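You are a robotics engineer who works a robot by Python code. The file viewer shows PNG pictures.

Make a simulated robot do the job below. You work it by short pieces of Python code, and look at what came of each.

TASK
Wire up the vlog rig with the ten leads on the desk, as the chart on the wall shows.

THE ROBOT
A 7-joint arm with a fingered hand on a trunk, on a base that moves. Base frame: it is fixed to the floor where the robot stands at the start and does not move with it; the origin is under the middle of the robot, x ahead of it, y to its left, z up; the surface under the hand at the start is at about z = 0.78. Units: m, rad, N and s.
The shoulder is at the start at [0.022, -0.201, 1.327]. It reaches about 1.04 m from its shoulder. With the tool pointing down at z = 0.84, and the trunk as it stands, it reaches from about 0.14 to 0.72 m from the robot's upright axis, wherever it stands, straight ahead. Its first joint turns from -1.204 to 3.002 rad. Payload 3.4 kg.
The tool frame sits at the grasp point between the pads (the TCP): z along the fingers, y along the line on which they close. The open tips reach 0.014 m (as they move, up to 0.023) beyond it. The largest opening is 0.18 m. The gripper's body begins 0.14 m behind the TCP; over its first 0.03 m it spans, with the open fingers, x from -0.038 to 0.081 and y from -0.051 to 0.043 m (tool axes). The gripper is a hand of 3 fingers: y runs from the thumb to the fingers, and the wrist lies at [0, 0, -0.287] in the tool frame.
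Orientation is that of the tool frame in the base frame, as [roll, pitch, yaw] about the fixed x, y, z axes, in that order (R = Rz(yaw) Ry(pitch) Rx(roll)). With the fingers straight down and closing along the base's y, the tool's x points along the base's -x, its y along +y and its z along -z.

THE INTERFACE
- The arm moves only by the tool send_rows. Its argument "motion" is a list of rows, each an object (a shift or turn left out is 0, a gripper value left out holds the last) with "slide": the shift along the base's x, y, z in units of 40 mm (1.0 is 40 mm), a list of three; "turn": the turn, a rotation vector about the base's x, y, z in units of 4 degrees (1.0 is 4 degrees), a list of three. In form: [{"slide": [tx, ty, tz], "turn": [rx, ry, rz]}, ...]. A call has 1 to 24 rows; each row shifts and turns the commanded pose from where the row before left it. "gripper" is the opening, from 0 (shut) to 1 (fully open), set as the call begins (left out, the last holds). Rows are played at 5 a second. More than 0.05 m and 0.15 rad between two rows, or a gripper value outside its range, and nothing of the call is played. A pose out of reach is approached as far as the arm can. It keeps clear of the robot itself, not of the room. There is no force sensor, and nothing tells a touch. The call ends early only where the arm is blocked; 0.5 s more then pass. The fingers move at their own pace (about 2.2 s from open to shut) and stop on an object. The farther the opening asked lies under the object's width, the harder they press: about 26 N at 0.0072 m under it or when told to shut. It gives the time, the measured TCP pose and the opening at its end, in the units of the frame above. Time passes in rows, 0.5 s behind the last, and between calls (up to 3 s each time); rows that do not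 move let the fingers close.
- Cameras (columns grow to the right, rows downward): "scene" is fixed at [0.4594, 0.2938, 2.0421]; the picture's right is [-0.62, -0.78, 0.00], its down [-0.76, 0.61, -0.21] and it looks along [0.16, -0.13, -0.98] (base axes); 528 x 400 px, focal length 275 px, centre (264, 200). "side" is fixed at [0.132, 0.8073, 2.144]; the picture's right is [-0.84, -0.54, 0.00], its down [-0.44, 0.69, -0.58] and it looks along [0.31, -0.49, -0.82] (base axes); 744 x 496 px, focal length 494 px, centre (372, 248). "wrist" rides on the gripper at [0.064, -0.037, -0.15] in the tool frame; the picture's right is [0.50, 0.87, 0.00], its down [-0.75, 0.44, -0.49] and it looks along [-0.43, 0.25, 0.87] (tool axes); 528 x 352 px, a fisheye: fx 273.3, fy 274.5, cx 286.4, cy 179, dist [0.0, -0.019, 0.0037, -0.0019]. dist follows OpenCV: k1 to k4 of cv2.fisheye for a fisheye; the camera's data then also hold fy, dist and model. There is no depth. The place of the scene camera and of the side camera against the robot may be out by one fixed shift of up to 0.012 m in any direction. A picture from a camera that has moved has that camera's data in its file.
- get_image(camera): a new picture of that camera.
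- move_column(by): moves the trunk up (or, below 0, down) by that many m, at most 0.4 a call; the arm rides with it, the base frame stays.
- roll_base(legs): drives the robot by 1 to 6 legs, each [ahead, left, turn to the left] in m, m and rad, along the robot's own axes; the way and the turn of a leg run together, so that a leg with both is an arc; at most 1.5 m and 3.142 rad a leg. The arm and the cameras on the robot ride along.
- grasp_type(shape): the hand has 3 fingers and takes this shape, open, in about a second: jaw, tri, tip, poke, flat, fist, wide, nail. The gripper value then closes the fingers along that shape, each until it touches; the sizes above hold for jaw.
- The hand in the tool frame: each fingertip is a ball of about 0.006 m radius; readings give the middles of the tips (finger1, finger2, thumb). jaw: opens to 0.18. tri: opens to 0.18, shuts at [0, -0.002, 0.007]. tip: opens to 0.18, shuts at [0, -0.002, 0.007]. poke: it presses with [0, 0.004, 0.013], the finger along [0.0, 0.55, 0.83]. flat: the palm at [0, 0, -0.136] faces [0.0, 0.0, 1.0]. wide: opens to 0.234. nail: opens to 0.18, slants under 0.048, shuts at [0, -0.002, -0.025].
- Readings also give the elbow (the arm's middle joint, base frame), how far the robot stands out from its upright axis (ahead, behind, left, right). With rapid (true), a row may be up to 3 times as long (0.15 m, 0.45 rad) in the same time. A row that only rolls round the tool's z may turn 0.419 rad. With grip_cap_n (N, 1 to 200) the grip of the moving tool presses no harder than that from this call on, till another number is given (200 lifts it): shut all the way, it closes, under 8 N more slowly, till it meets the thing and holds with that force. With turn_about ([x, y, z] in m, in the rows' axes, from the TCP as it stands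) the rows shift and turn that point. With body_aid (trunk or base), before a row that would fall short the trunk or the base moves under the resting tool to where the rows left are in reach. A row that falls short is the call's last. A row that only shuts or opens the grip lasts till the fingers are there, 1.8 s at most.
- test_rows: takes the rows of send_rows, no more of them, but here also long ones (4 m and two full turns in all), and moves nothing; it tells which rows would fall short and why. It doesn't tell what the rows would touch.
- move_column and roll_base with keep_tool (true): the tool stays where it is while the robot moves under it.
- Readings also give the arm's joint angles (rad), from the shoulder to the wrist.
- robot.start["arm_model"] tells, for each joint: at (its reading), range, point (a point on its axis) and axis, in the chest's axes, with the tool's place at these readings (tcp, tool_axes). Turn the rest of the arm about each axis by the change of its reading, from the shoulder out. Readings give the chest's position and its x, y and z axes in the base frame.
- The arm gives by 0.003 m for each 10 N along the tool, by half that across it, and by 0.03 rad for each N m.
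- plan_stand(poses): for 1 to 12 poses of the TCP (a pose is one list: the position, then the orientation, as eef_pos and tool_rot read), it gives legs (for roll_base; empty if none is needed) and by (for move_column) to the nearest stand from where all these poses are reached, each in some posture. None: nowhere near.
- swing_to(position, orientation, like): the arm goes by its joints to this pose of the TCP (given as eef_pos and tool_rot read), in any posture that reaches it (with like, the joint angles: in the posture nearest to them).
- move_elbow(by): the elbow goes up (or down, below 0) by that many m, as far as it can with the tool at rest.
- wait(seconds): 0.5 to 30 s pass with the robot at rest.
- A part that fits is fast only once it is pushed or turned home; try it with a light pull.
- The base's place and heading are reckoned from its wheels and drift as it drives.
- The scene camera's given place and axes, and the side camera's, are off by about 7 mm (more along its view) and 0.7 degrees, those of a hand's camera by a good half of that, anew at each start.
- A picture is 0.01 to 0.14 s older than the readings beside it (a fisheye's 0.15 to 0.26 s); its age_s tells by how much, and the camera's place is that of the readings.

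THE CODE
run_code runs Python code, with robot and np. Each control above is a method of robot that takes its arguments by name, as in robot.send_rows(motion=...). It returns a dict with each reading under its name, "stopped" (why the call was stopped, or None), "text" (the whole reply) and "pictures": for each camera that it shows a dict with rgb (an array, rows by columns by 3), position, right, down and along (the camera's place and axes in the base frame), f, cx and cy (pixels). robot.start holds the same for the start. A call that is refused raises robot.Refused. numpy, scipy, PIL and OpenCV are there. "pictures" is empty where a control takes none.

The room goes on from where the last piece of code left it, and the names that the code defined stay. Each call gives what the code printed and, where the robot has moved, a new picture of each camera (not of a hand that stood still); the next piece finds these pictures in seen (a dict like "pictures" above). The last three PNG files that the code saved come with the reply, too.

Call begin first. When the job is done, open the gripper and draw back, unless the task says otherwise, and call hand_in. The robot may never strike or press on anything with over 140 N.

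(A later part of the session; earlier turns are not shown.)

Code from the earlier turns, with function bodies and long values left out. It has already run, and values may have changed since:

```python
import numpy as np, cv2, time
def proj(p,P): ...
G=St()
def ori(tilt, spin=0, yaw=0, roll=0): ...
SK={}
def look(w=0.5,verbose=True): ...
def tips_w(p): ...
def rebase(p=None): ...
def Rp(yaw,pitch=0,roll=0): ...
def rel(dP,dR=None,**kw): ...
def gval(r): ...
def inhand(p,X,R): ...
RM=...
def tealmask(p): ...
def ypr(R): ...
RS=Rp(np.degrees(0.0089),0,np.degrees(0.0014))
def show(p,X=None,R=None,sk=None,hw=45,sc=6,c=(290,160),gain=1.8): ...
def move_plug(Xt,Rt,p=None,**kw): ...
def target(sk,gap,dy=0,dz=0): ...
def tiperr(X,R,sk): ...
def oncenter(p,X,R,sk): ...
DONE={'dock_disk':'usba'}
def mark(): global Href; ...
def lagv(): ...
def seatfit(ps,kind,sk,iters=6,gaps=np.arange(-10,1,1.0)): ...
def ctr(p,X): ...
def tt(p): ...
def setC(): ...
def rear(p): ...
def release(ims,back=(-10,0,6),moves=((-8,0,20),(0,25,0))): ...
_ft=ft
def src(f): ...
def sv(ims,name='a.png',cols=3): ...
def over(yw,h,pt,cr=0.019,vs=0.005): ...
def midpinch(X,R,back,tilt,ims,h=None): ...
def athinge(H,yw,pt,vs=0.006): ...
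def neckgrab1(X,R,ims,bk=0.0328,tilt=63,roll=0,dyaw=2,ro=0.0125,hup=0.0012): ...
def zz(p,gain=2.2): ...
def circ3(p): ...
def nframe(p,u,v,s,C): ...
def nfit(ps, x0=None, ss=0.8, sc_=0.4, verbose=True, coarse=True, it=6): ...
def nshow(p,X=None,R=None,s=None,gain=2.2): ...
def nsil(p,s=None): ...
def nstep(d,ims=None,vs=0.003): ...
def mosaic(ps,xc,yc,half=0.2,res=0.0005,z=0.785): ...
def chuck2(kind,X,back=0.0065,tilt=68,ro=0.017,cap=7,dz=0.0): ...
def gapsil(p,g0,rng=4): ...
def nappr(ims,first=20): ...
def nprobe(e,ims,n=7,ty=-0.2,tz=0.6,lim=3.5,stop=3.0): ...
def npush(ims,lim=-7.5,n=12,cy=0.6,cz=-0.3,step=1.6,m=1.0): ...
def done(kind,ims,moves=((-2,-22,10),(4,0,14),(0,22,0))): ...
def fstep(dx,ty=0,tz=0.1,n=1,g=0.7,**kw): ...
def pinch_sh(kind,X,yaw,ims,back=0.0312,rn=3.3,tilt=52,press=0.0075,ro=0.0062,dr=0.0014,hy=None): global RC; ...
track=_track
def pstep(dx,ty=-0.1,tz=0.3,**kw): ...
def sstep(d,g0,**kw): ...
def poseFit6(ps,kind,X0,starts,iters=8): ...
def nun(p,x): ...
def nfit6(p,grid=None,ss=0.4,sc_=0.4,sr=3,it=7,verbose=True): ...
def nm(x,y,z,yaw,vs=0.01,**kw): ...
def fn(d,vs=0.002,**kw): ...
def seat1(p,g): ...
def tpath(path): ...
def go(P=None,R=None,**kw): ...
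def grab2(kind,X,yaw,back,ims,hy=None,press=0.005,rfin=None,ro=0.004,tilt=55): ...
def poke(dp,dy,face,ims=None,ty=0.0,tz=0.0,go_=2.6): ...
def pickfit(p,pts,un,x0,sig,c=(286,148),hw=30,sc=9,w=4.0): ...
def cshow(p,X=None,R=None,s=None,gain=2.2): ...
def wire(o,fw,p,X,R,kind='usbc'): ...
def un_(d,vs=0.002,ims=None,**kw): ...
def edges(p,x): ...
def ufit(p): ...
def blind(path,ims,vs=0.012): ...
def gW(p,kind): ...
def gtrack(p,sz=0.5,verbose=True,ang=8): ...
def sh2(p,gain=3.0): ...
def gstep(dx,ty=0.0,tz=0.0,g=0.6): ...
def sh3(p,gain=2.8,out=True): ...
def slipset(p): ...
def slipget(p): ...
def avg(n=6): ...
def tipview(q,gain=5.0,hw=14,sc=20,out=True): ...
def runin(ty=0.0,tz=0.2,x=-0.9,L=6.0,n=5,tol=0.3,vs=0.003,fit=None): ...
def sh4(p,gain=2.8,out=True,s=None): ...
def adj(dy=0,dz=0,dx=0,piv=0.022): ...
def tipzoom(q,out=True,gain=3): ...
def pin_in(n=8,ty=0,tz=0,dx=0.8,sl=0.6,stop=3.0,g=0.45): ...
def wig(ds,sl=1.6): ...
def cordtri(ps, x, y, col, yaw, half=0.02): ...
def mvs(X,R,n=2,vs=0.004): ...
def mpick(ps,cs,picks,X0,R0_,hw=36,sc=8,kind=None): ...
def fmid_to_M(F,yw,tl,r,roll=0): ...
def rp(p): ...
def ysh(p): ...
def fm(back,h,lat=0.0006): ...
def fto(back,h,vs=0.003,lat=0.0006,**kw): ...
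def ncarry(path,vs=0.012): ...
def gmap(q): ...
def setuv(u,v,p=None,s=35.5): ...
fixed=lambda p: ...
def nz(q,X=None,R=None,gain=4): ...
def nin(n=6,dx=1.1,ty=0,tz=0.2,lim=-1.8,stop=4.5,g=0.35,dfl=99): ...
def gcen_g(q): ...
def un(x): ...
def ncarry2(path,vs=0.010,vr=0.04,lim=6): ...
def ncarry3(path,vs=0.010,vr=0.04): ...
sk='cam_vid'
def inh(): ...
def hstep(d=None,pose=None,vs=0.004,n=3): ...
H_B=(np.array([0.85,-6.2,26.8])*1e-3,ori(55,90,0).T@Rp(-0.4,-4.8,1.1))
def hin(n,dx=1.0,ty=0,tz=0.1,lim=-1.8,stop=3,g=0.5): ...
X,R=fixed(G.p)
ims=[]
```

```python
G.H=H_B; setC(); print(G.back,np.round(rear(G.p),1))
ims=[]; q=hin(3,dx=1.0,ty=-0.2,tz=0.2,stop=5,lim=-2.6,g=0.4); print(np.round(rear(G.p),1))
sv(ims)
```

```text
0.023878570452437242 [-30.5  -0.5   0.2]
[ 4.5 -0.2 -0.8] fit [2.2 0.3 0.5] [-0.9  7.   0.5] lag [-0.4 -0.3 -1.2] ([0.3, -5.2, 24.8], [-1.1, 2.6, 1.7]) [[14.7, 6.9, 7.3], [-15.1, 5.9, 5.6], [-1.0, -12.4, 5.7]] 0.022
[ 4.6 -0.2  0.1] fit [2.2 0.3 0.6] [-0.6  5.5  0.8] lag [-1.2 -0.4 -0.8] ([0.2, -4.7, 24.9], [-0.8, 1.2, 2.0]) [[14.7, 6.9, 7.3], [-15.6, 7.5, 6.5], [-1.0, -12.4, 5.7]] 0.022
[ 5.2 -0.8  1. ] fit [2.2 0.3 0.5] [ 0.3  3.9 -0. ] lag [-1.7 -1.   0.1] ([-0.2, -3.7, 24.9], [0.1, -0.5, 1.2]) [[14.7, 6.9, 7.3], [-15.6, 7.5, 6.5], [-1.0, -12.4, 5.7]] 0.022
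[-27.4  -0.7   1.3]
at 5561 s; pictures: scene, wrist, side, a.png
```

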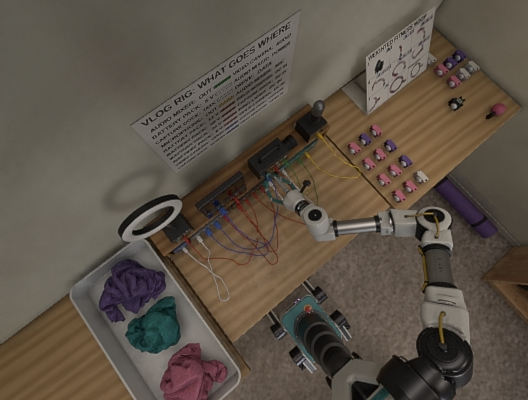

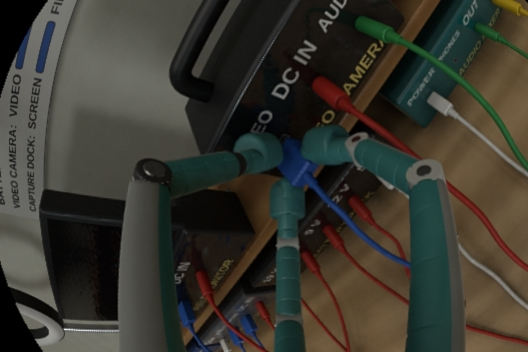

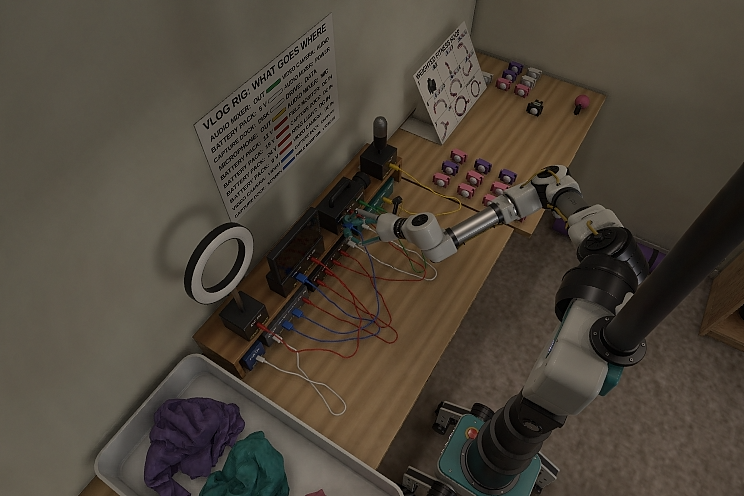

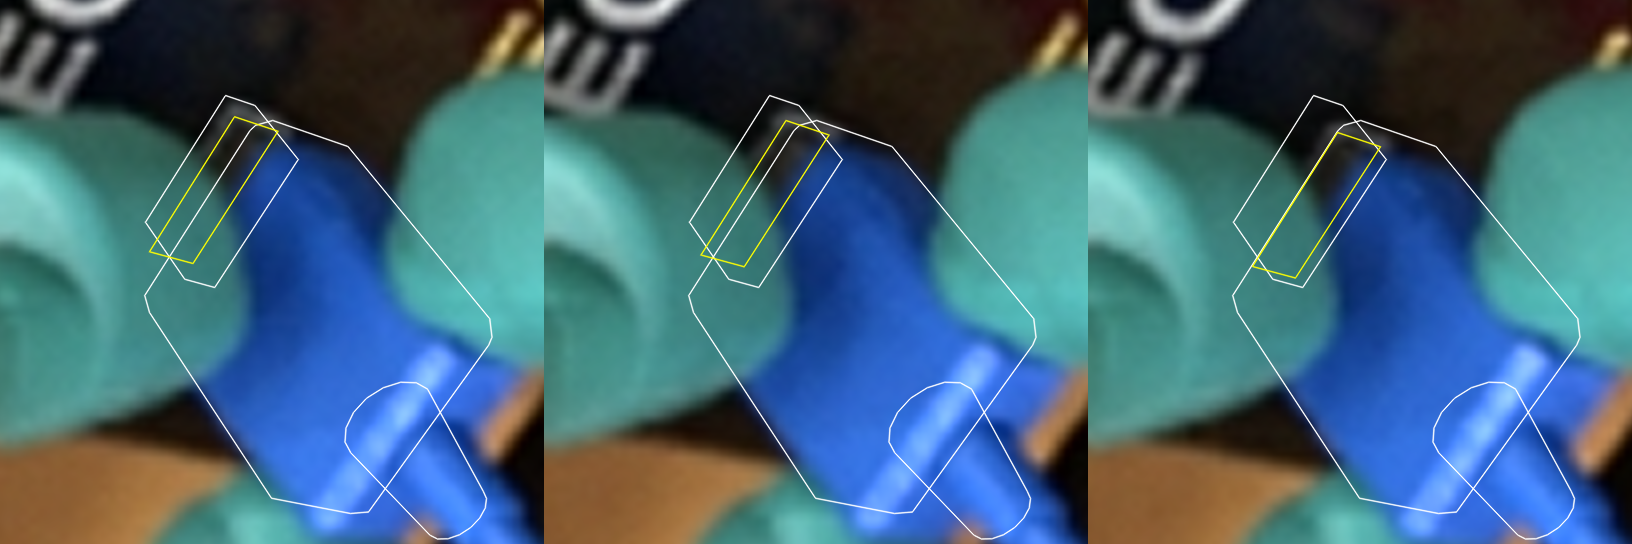

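```python
ims=[]
X,R=track(q,3,fixdepth=True); X,R=track(q,3,fixdepth=True)
q,X,R=hstep([-0.8,0.3,0.9],vs=0.002); 
print(np.round((tips_w(q)-X)@R*1e3,1).tolist(), np.round((tips_w(q)-SK[sk])@RS*1e3,1).tolist())
X,R=track(q,4); print('free',np.round(tiperr(X,R,sk),2),np.round(ypr(RS.T@R),1),np.round(oncenter(q,X,R,sk),1),inh(),G.cost); ims.append(show(q,X,R,sk,sc=8,hw=34,c=(286,152),gain=2.8)); ims.append(show(q,None,None,None,sc=8,hw=34,c=(286,152),gain=3.5))
sv(ims)
```

```text
tip [2.35 0.1  0.65] ypr [ 0.   4.  -0.3] oc [ 2.9  0.3  0.2 -0.8] lag [-0.7 -1.4 -0.6] ([-0.1, -3.7, 24.9], [-0.2, -0.4, 0.9]) c 0.20 [[14.7, 6.9, 7.3], [-15.6, 7.5, 6.5], [-1.0, -12.4, 5.7]] 0.022
[[-20.5, -14.9, 1.5], [-21.5, 15.4, 1.0], [-10.9, 1.1, 18.0]] [[-26.9, -14.8, 0.2], [-27.9, 15.5, -0.6], [-18.5, 1.3, 17.3]]
free [ 0.78 -0.69  1.84] [0.4 2.9 0.5] [ 2.8  0.2  0.1 -2.8] ([0.7, -4.1, 22.8], [0.2, -1.4, 1.7]) 0.19640846912622273
at 5564 s; pictures: scene, wrist, side, a.png
```

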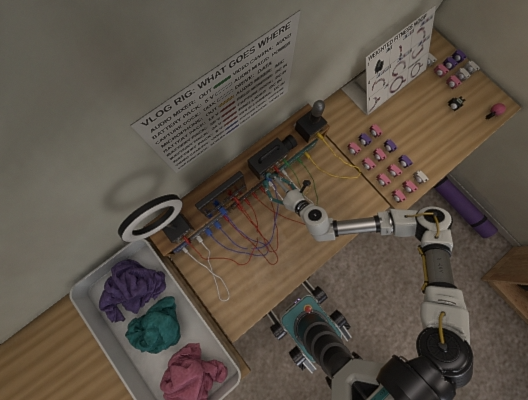

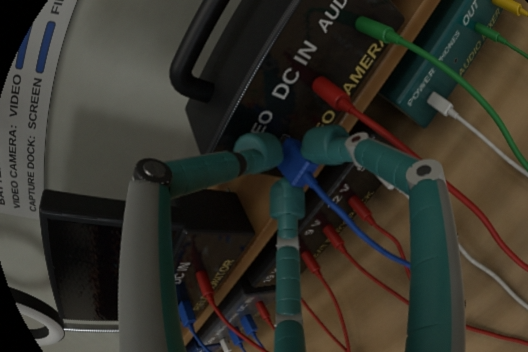

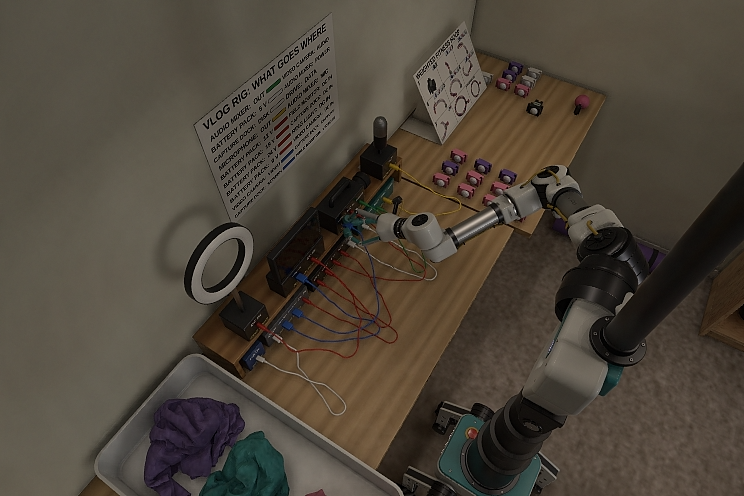

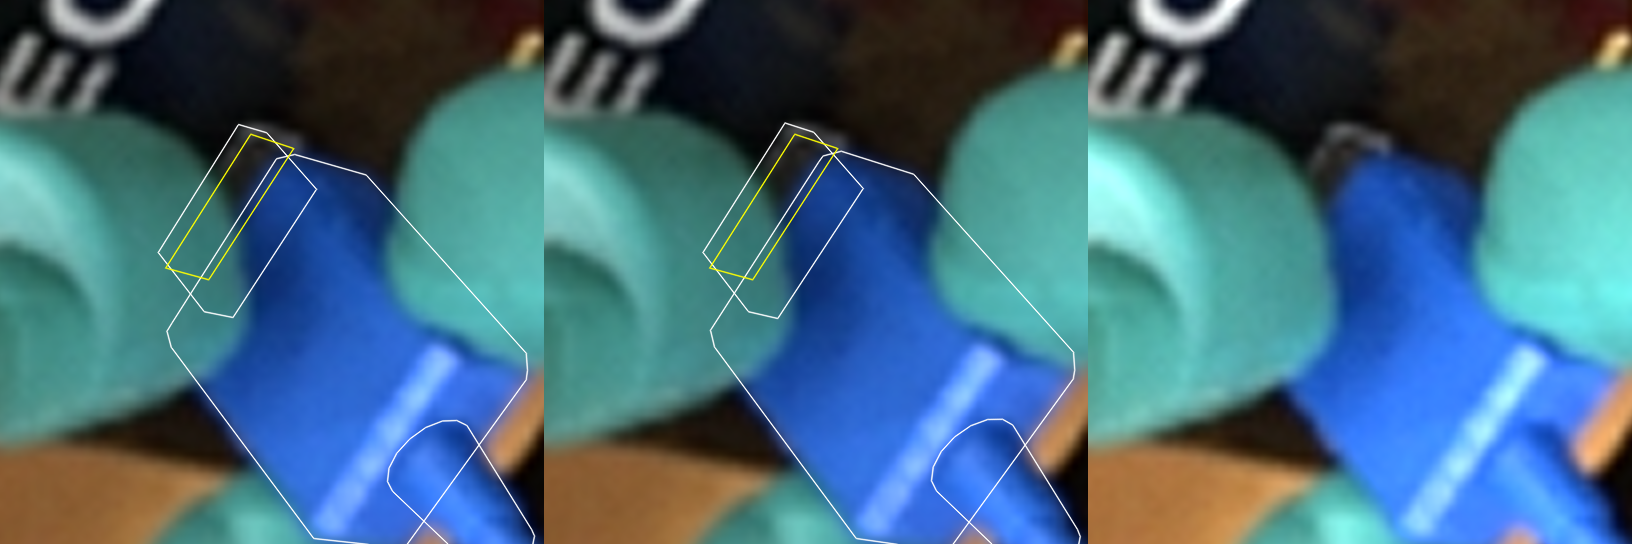

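```python
def seatH(q,X,R):
    T=X+R[:,0]*RM[G.kind]['Lt']*1e-3; d=T-q['position']; d/=np.linalg.norm(d); lam=oncenter(q,X,R,sk)[3]; G.H=inhand(q,X-d*lam*1e-3,R)
seatH(q,X,R)
def dstep(d,**kw):
    rel(RS@np.array(d)*1e-3,vs=0.002,**kw); q=avg(2); X,R=track(q,3,fixdepth=True); seatH(q,X,R); X,R=fixed(q); t=(tips_w(q)-SK[sk])@RS*1e3
    print(np.round(d,1),'depth %.1f'%tiperr(X,R,sk)[0],'ypr',np.round(ypr(RS.T@R),1),'lag',np.round(lagv(),1),'tips',np.round(t,1).tolist(),'w',G.r['width'],'c %.2f'%G.cost); ims.append(show(q,X,R,sk,sc=6,hw=40,c=(290,158),gain=2.6)); return q,X,R,t
ims=[]
q,X,R,t=dstep([0.5,0,0],grip_cap_n=9,hold=3)
q,X,R,t=dstep([1.0,0,-0.3],grip_cap_n=15,hold=3)
sv(ims,cols=4)
```

```text
[0.5 0.  0. ] depth 2.8 ypr [-1.1  1.5 -1.1] lag [-1.4 -0.7 -1.7] tips [[-26.2, -14.3, 2.5], [-26.6, 14.6, 1.6], [-23.1, 1.3, 12.8]] w 0.0213 c 0.25
[ 1.   0.  -0.3] depth 2.7 ypr [-1.  -2.3 -1.9] lag [-1.7 -0.7 -0.4] tips [[-25.4, -12.9, 4.6], [-25.9, 15.1, 3.8], [-25.9, 1.0, 12.1]] w 0.0202 c 0.28
at 5569 s; pictures: scene, wrist, side, a.png
```

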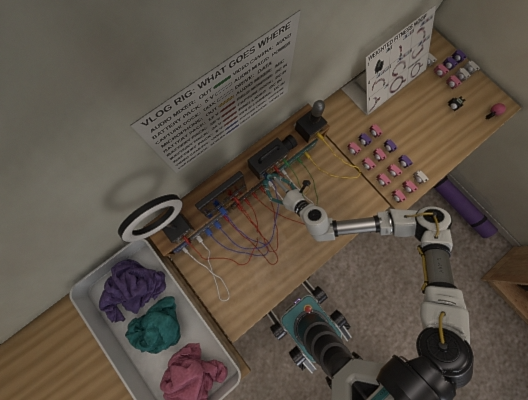

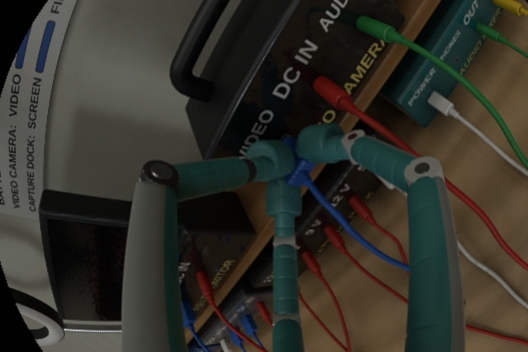

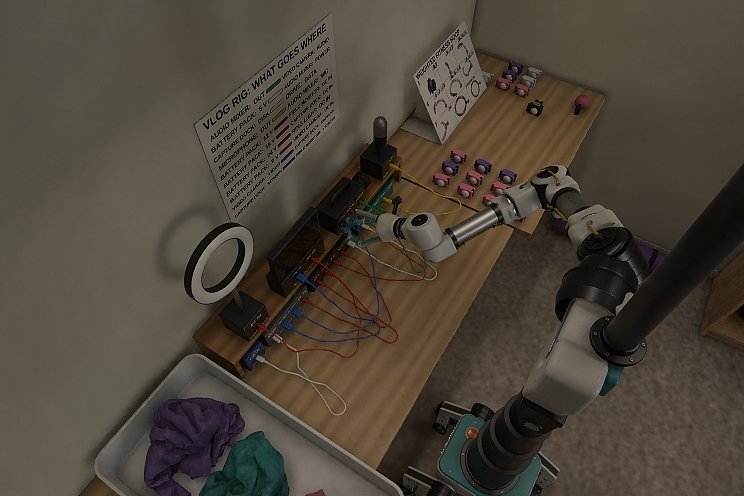

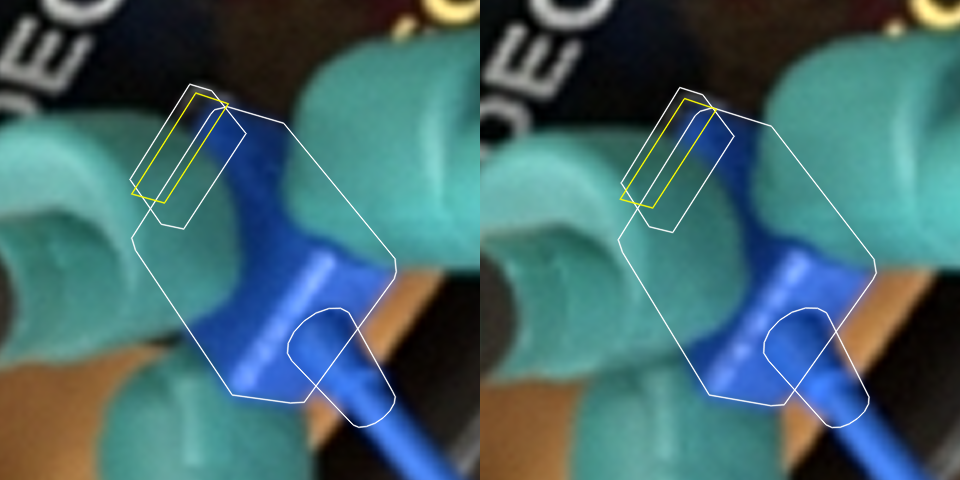

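```python
ims=[]
for k in range(7):
    a=ypr(RS.T@R); q,X,R,t=dstep([1.0 if k==0 else 1.5,np.clip(a[0]*0.3,-0.7,0.7),np.clip(a[1]*0.35,-0.9,0.9)])
    if lagv()[0]<-6.5 or t[2,0]>-7 or tiperr(X,R,sk)[0]>8.3 or t[:2,2].max()>6 or t[:2,0].mean()-(tiperr(X,R,sk)[0]-8.75)>-13: break
sv(ims,cols=4)
```

```text
[ 1.  -0.3 -0.8] depth 2.6 ypr [-1.2 -1.5 -2.1] lag [-2.3 -0.4 -0.4] tips [[-25.0, -12.9, 3.8], [-25.8, 13.9, 2.8], [-25.5, 1.0, 11.3]] w 0.0195 c 0.23
[ 1.5 -0.4 -0.5] depth 2.6 ypr [-0.4 -2.7 -2. ] lag [-2.5 -0.2  0.4] tips [[-24.8, -13.7, 3.3], [-24.9, 14.6, 3.2], [-23.7, 0.5, 9.7]] w 0.02 c 0.23
[ 1.5 -0.1 -0.9] depth 4.9 ypr [-0.2  2.3 -0.8] lag [-3.2 -0.2  0.7] tips [[-24.1, -13.9, 1.2], [-24.7, 13.7, 1.0], [-22.9, 0.4, 9.1]] w 0.0193 c 0.20
[ 1.5 -0.1  0.8] depth 5.1 ypr [-0.7  2.3 -1.4] lag [-4.3 -0.2  0.1] tips [[-23.7, -13.9, 1.5], [-24.2, 13.7, 1.3], [-22.5, 0.4, 9.4]] w 0.0193 c 0.21
[ 1.5 -0.2  0.8] depth 8.1 ypr [-0.7  1.3 -1.1] lag [-3.   0.2 -0.3] tips [[-21.0, -13.7, 1.9], [-21.5, 13.9, 1.6], [-20.1, 0.7, 11.3]] w 0.0194 c 0.18
[ 1.5 -0.2  0.4] depth 9.0 ypr [-1.   1.  -1.3] lag [-3.4  0.4 -0.5] tips [[-19.8, -13.7, 2.2], [-20.3, 13.9, 2.0], [-18.9, 0.7, 11.7]] w 0.0194 c 0.21
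at 5576 s; pictures: scene, wrist, side, a.png
```

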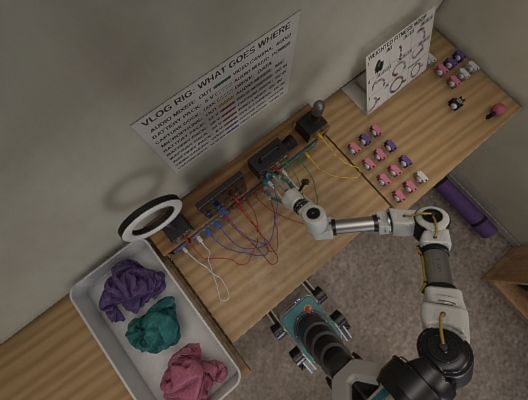

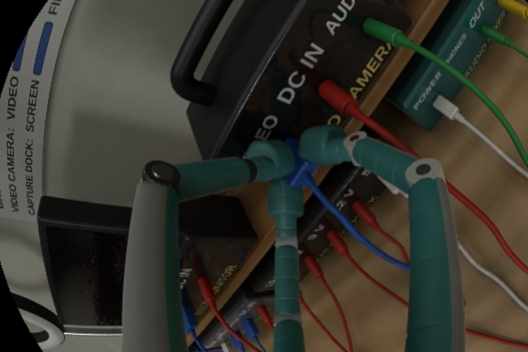

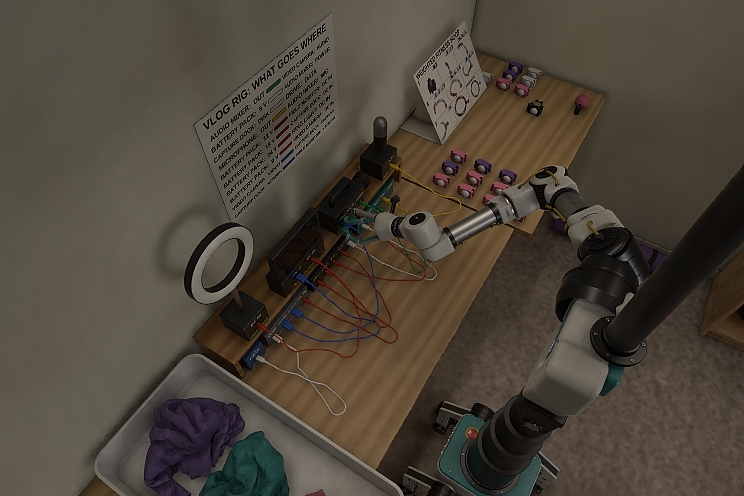

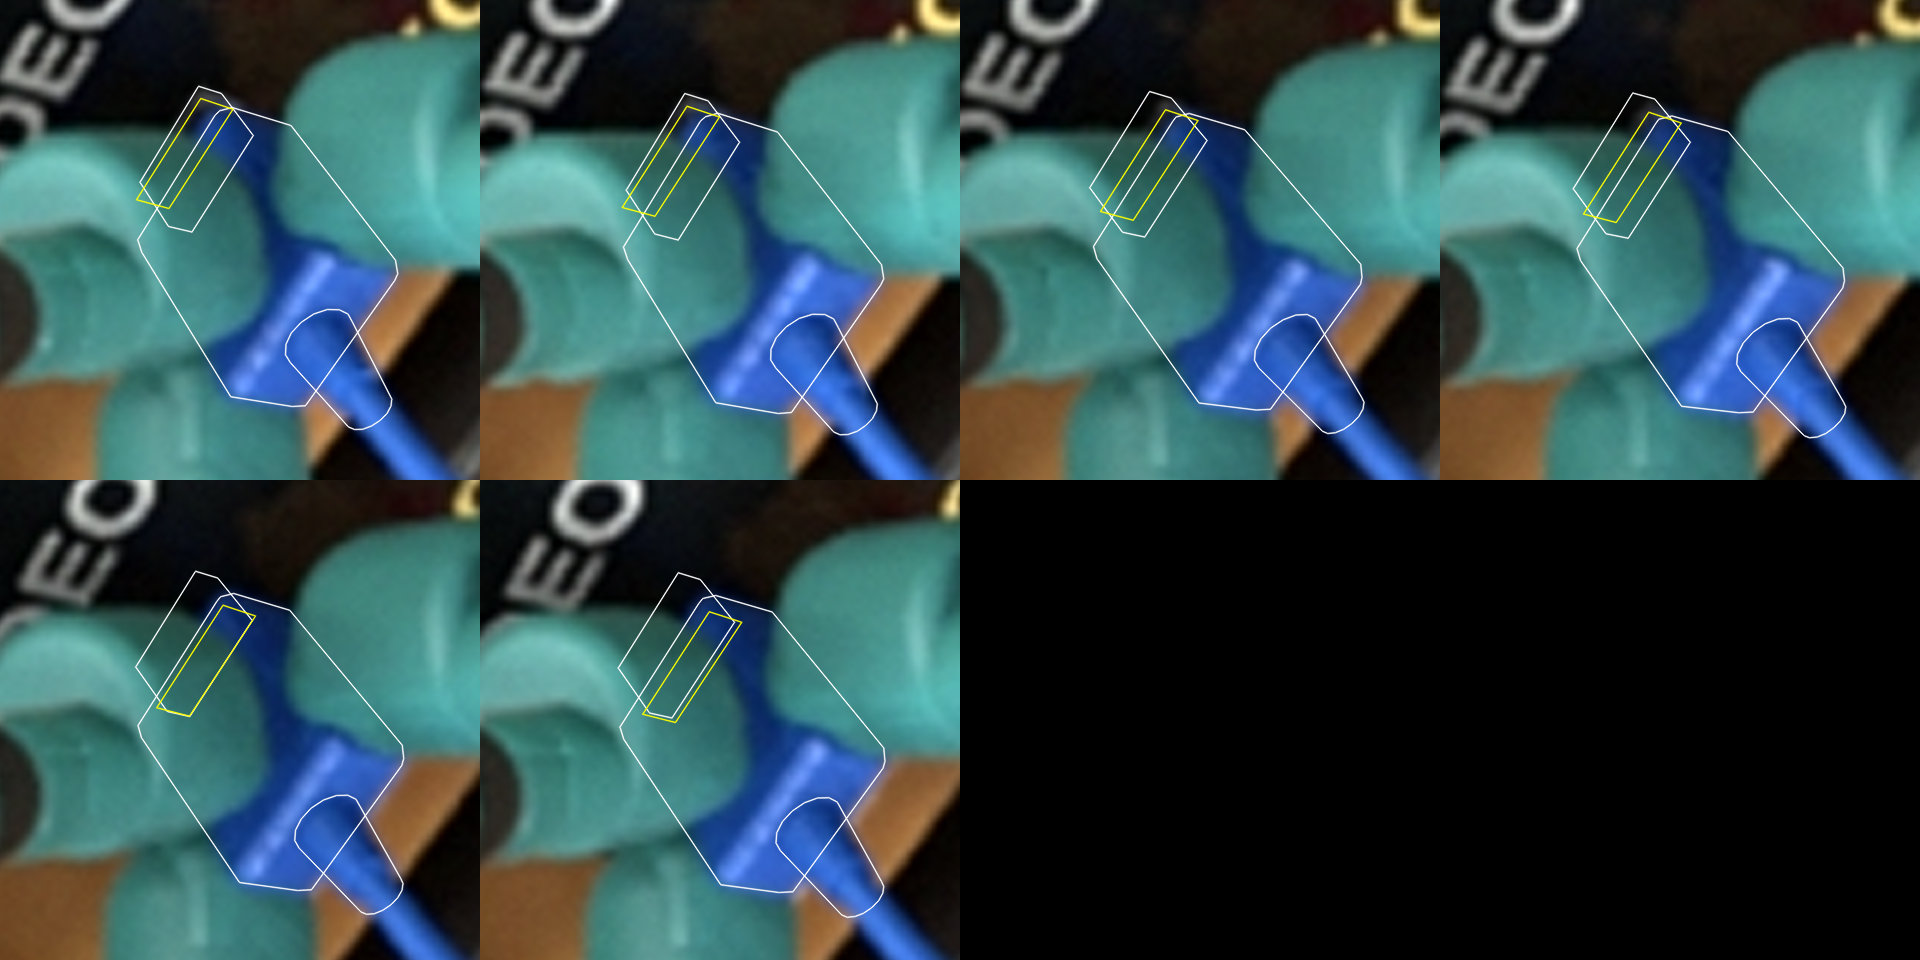

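```python
ims=[]
for k in range(3):
    q,X,R,t=dstep([1.3,-0.1,0.1])
    if lagv()[0]<-6: break
ims=[]; x=release(ims,moves=((-6,0,18),(0,18,4),(0,-30,6))); print(x,len(DONE)); sv(ims)
```

```text
[ 1.3 -0.1  0.1] depth 8.9 ypr [-1.4  0.8 -2.2] lag [-4.2  0.6 -0.4] tips [[-19.6, -11.9, 3.0], [-19.9, 14.9, 2.0], [-18.4, 0.7, 11.8]] w 0.0199 c 0.21
[ 1.3 -0.1  0.1] depth 8.7 ypr [-0.9  0.3 -1.3] lag [-4.9  0.7 -0.4] tips [[-18.8, -13.5, 3.4], [-19.7, 13.0, 2.8], [-18.4, 1.0, 11.0]] w 0.0206 c 0.20
[ 1.3 -0.1  0.1] depth 8.7 ypr [-0.2  0.5 -0.5] lag [-6.   0.7 -0.7] tips [[-18.7, -12.8, 2.4], [-19.9, 14.4, 1.9], [-18.3, 0.8, 10.9]] w 0.0202 c 0.22
cam_vid body front (gap,y,z) [-0.51  0.37  0.37] ypr [ 0.6 -0.2  0. ] dl 0.18 cost 0.17
[-0.5081  0.3726  0.3662  0.6075 -0.2221  0.1772  0.0273] 20
at 5589 s; pictures: scene, wrist, side, a.png
```

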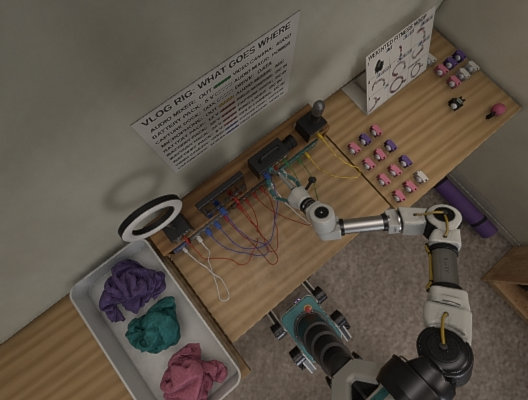

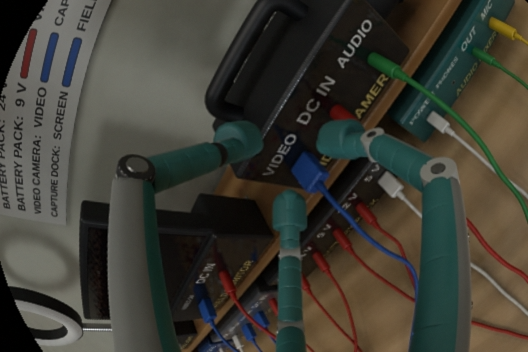

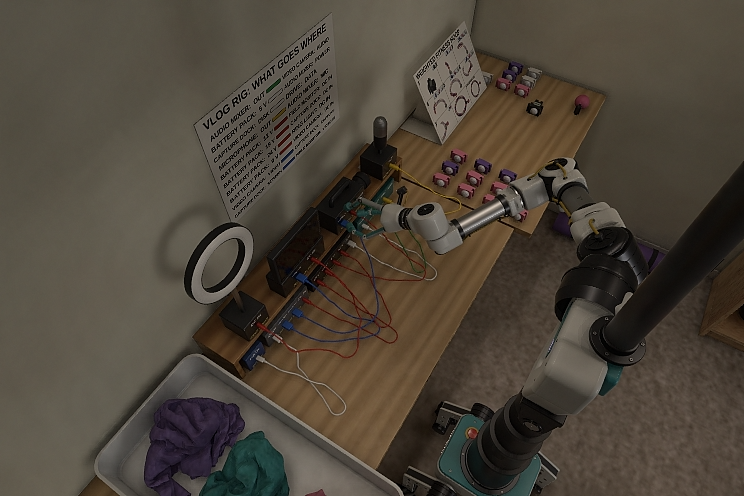

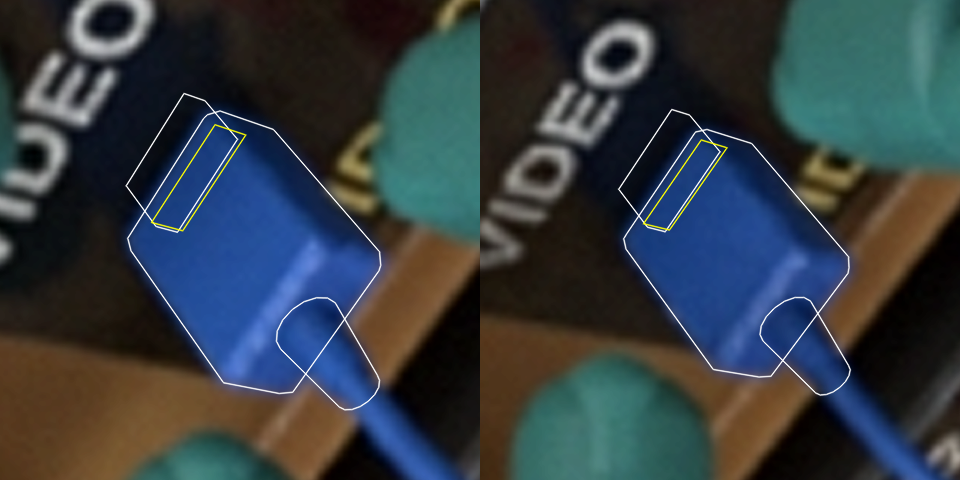

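```python
print(DONE)
rel([-0.03,0,0.015],vs=0.015); look(0.5,False); rebase()
SW=[]
go(np.array([0.625,0.0,0.98]),ori(45,90,0),quiet=True,vs=0.02,gripper=gval(0.06))
for y in (-0.06,-0.12,-0.18,-0.24):
    go(np.array([0.625,y,0.98]),ori(45,90,0),quiet=True,vs=0.025); SW.append(avg(3))
for y in (-0.15,-0.09,-0.03,0.03,0.09,0.15,0.21,0.27,0.33,0.39,0.45,0.51,0.56):
    go(np.array([0.62,y,0.98]),ori(45,90,0),quiet=True,vs=0.025); SW.append(avg(3)); print(y,G.p['nlm'],G.r['elbow'],G.r['joint angles'])
sv([cv2.resize(np.clip(q['rgb']*1.5,0,255).astype(np.uint8),(636,424)) for q in SW[3::2]]+[cv2.resize(np.clip(SW[-1]['rgb']*1.5,0,255).astype(np.uint8),(636,424))])
```

```text
{'dock_disk': 'usba', 'drv_data': 'usbc', 'dock_screen': 'hdmi', 'dock_cap': 'hdmi', 'dock_dc': 'dc', 'b19': 'dc', 'mon_vid': 'hdmi', 'b24': 'dc', 'ring_dc': 'dc', 'mon_dc': 'dc', 'b12': 'dc', 'b5': 'usba', 'mix_mic': 'jack', 'mic_out': 'jack', 'mix_pow': 'usbc', 'mix_out': 'aux', 'b9': 'dc', 'cam_aud': 'aux', 'cam_dc': 'dc', 'cam_vid': 'hdmi'}
-0.15 19 [0.0858, -0.2828, 1.2821] [0.892, 1.433, -1.365, 2.023, 0.496, -0.658, -2.012]
-0.09 21 [0.1163, -0.2719, 1.2638] [0.887, 1.351, -1.353, 2.094, 0.422, -0.799, -1.93]
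-0.03 21 [0.1421, -0.2616, 1.2436] [0.958, 1.26, -1.426, 2.159, 0.365, -0.941, -1.845]
0.03 25 [0.1819, -0.2412, 1.2181] [0.96, 1.136, -1.429, 2.19, 0.325, -1.091, -1.792]
0.09 23 [0.214, -0.2114, 1.1929] [0.965, 1.002, -1.44, 2.206, 0.29, -1.232, -1.747]
0.15 22 [0.2533, -0.1709, 1.1688] [0.979, 0.845, -1.457, 2.182, 0.267, -1.36, -1.71]
0.21 19 [0.2855, -0.1266, 1.151] [0.993, 0.693, -1.478, 2.14, 0.25, -1.464, -1.676]
0.27 24 [0.3135, -0.0705, 1.143] [1.011, 0.532, -1.497, 2.066, 0.246, -1.548, -1.646]
0.33 18 [0.3334, -0.0204, 1.1356] [1.021, 0.382, -1.518, 1.977, 0.239, -1.604, -1.616]
0.39 17 [0.3482, 0.0354, 1.1296] [1.037, 0.23, -1.536, 1.868, 0.244, -1.641, -1.592]
0.45 16 [0.3566, 0.0968, 1.132] [1.054, 0.075, -1.55, 1.719, 0.255, -1.646, -1.576]
0.51 14 [0.3518, 0.1501, 1.1385] [1.068, -0.068, -1.566, 1.567, 0.267, -1.632, -1.564]
0.56 5 [0.3473, 0.204, 1.1505] [1.082, -0.206, -1.58, 1.396, 0.283, -1.595, -1.559]
at 5622 s; pictures: scene, wrist, side, a.png
```

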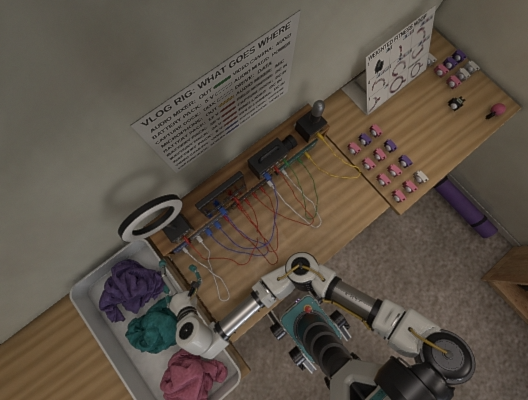

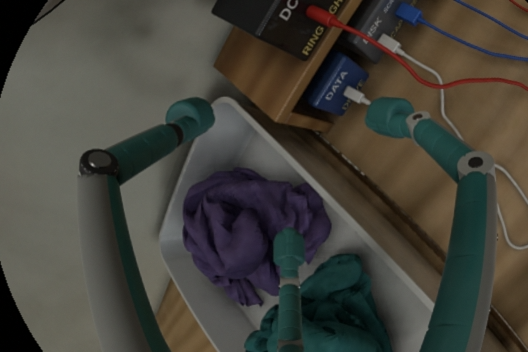

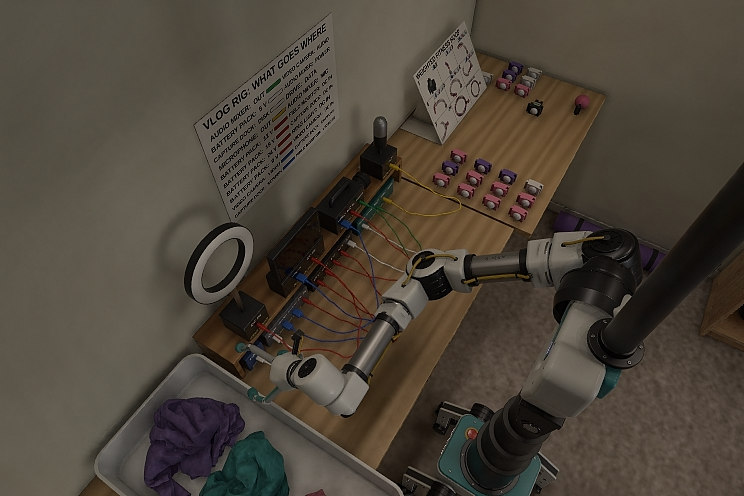

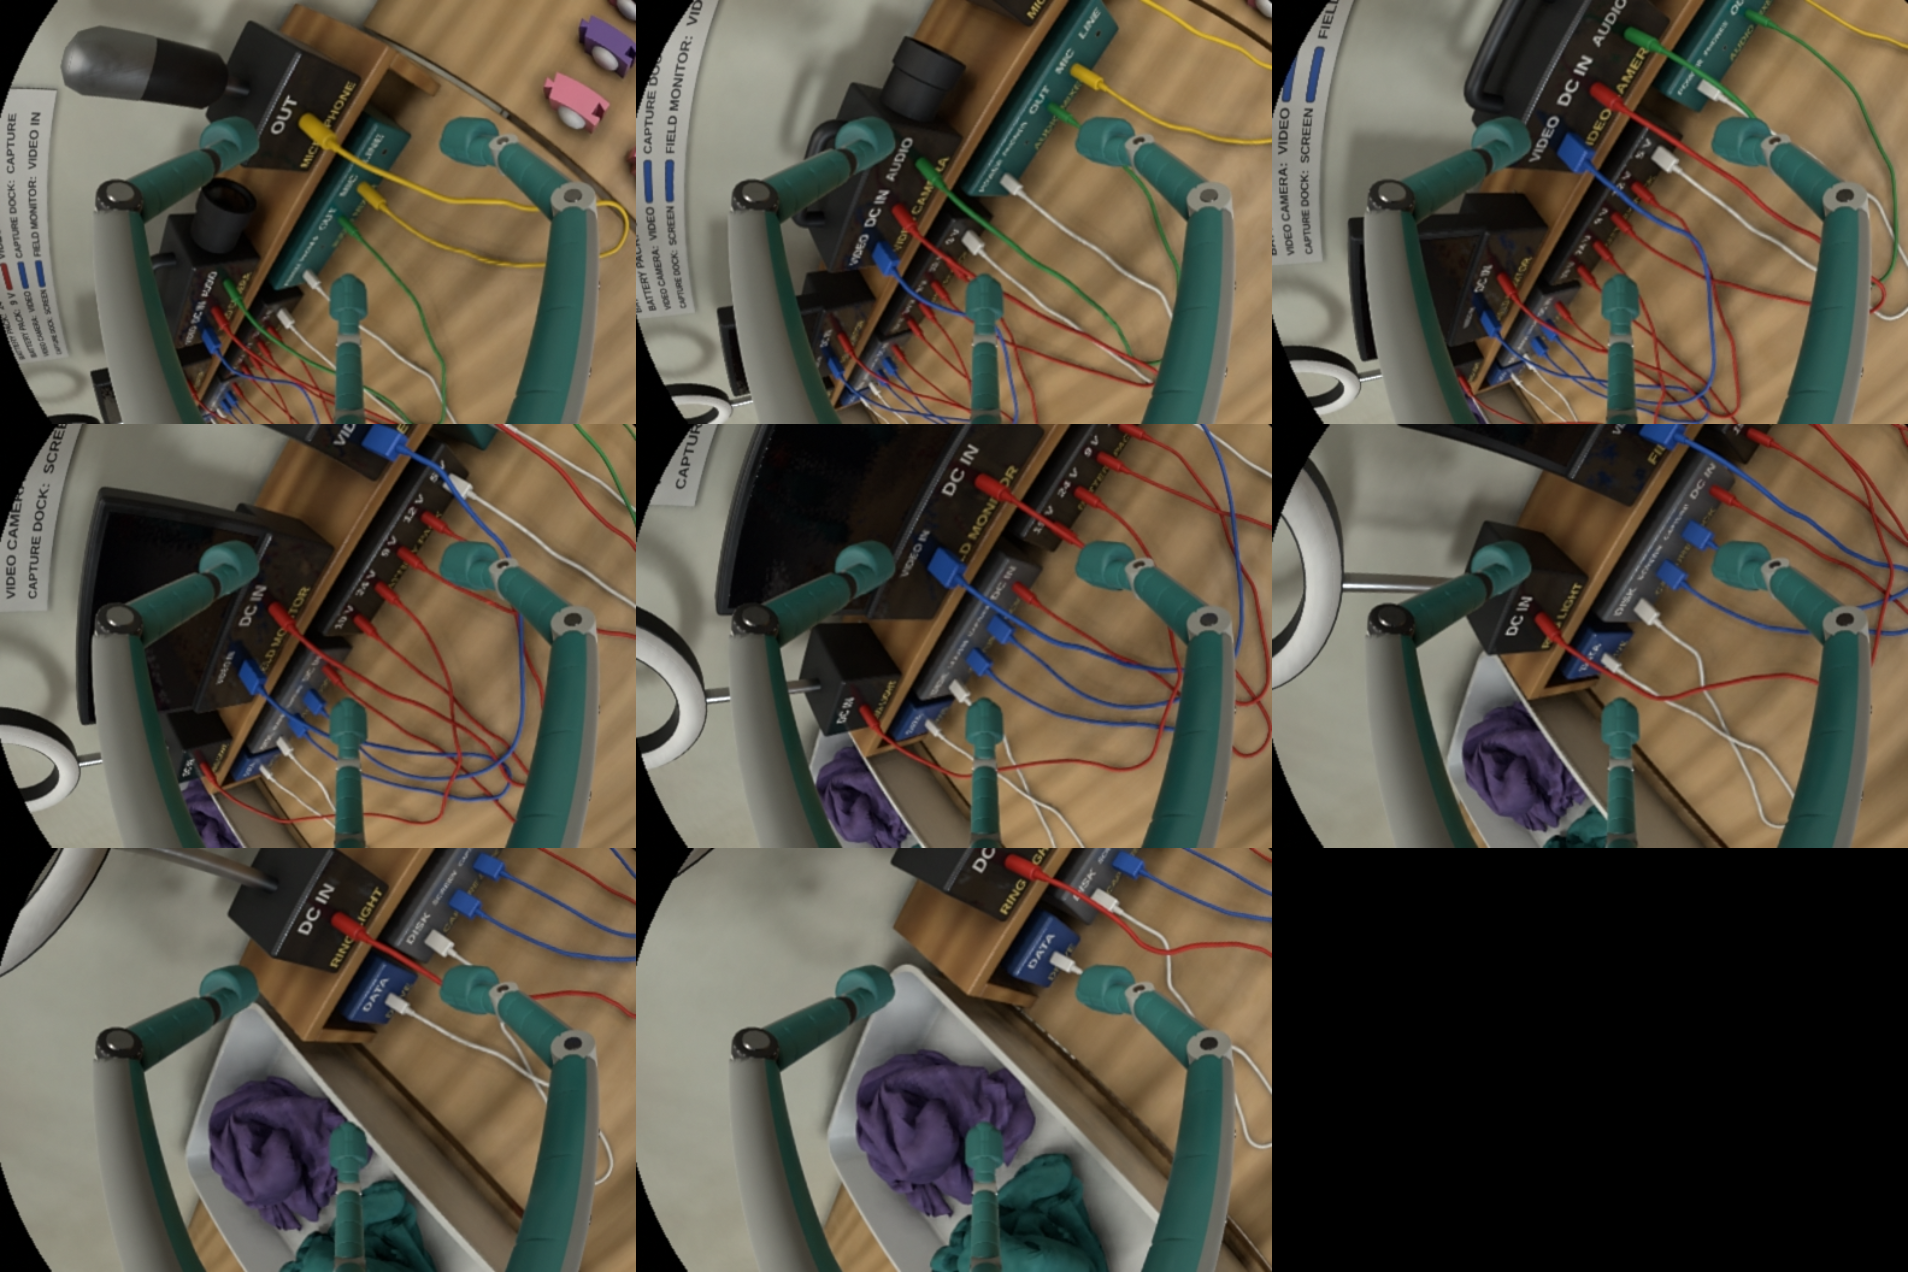

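```python
def views_for(s,kind,views,nmax=5):
    out=[]
    for q in views:
        if q['nlm']<10: continue
        pts=SK[s]+np.array([[0,0,0],[-0.012,0,0],[-0.026,0,0]])@RS.T; u=proj(q,pts)
        if u[:,0].min()<120 or u[:,0].max()>490 or u[:,1].min()<18 or u[:,1].max()>330: continue
        tm=tealmask(q); c=u[1].astype(int)
        # hand outline: the three fingers stay at fixed places in the picture
        occ=max(FM[max(0,int(v[1])-8):int(v[1])+9,max(0,int(v[0])-8):int(v[0])+9].max() for v in u)
        if occ: continue
        out.append((np.linalg.norm(q['position']-SK[s]),q))
    out.sort(key=lambda a:a[0]); return [q for d,q in out[:nmax]]
A_=np.array([q['rgb'] for q in SW]); sdv=(A_/ (A_.sum(-1,keepdims=True)+20)).std(0).sum(-1); med=np.median(A_,0)
FM=(((med[...,1]>med[...,0]*1.25)&(med[...,2]>med[...,0]*1.15))).astype(np.uint8); FM=cv2.morphologyEx(FM,cv2.MORPH_CLOSE,np.ones((15,15),np.uint8))
ims=[]; RES2={}
for s,kind in sorted(DONE.items(),key=lambda a:SK[a[0]][1]):
    V_=views_for(s,kind,SW)
    if not V_: print(s,'no views'); continue
    sk=s; print(len(V_),end=' '); x,(m_,X,R)=seatfit(V_,kind,s,8,gaps=[-0.6,-2,-3.5,-5]); RES2[s]=x
    q=V_[0]; o=show(q,SK[s]-RS[:,0]*0.0006,RS,s,c=ctr(q,SK[s]-RS[:,0]*0.014),hw=24,sc=8,gain=1.9); cv2.putText(o,'%s %.1f'%(s,x[0]),(5,20),0,0.7,(255,255,255),2); ims.append(o)
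sv(ims,cols=5)
```

```text
2 mic_out body front (gap,y,z) [-0.65 -0.05  0.53] ypr [ 0.4  0.6 -0. ] dl 0.11 cost 0.39
mix_mic no views
mix_out no views
5 cam_aud body front (gap,y,z) [-0.7   0.16  0.1 ] ypr [ 0.5 -1.3 -0. ] dl 0.12 cost 0.22
1 mix_pow body front (gap,y,z) [-1.06  0.11  0.24] ypr [ 3.4 -2.5  0. ] dl 0.04 cost 0.19
5 cam_dc body front (gap,y,z) [-0.61  0.33  0.03] ypr [ 0.7 -1.6 -0. ] dl 0.2 cost 0.25
3 b5 body front (gap,y,z) [-0.59  0.57  0.37] ypr [ 4.  -0.4  1.2] dl 0.08 cost 0.47
5 cam_vid body front (gap,y,z) [-0.22  0.51  0.02] ypr [ 0.7 -0.4 -0.1] dl 0.19 cost 0.21
4 b12 body front (gap,y,z) [-1.03  0.66  0.64] ypr [0.6 5.  0. ] dl 0.14 cost 0.33
5 b9 body front (gap,y,z) [-0.14  0.41  0.51] ypr [-0.7  3.   0. ] dl 0.17 cost 0.34
5 b24 body front (gap,y,z) [-0.18  0.8   0.53] ypr [-2.1  6.2 -0. ] dl -0.03 cost 0.5
5 mon_dc body front (gap,y,z) [-0.64  0.25  0.21] ypr [ 0.7  0.  -0. ] dl 0.17 cost 0.2
5 b19 body front (gap,y,z) [-0.36  0.61  0.73] ypr [-0.7  3.3  0. ] dl -0.07 cost 0.26
5 mon_vid body front (gap,y,z) [-0.32  0.32  0.05] ypr [ 0.7 -0.6 -0.7] dl 0.14 cost 0.18
5 dock_dc body front (gap,y,z) [-0.02  0.45  0.76] ypr [-0.6  5.7  0. ] dl 0.26 cost 0.25
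5 dock_cap body front (gap,y,z) [0.12 0.51 0.79] ypr [1.  5.1 2.4] dl 0.11 cost 0.43
5 dock_screen body front (gap,y,z) [-0.62  0.89  0.98] ypr [1.1 4.9 3.7] dl 0.03 cost 0.49
5 dock_disk body front (gap,y,z) [-1.47  0.77  0.47] ypr [-1.3  1.5  3.9] dl -0.12 cost 0.45
5 ring_dc body front (gap,y,z) [-0.87 -0.    0.28] ypr [ 0.1  1.6 -0. ] dl 0.06 cost 0.22
5 drv_data body front (gap,y,z) [-1.2   0.41  0.75] ypr [6.9 3.5 1. ] dl -0.27 cost 0.35
at 5622 s; pictures: a.png
```

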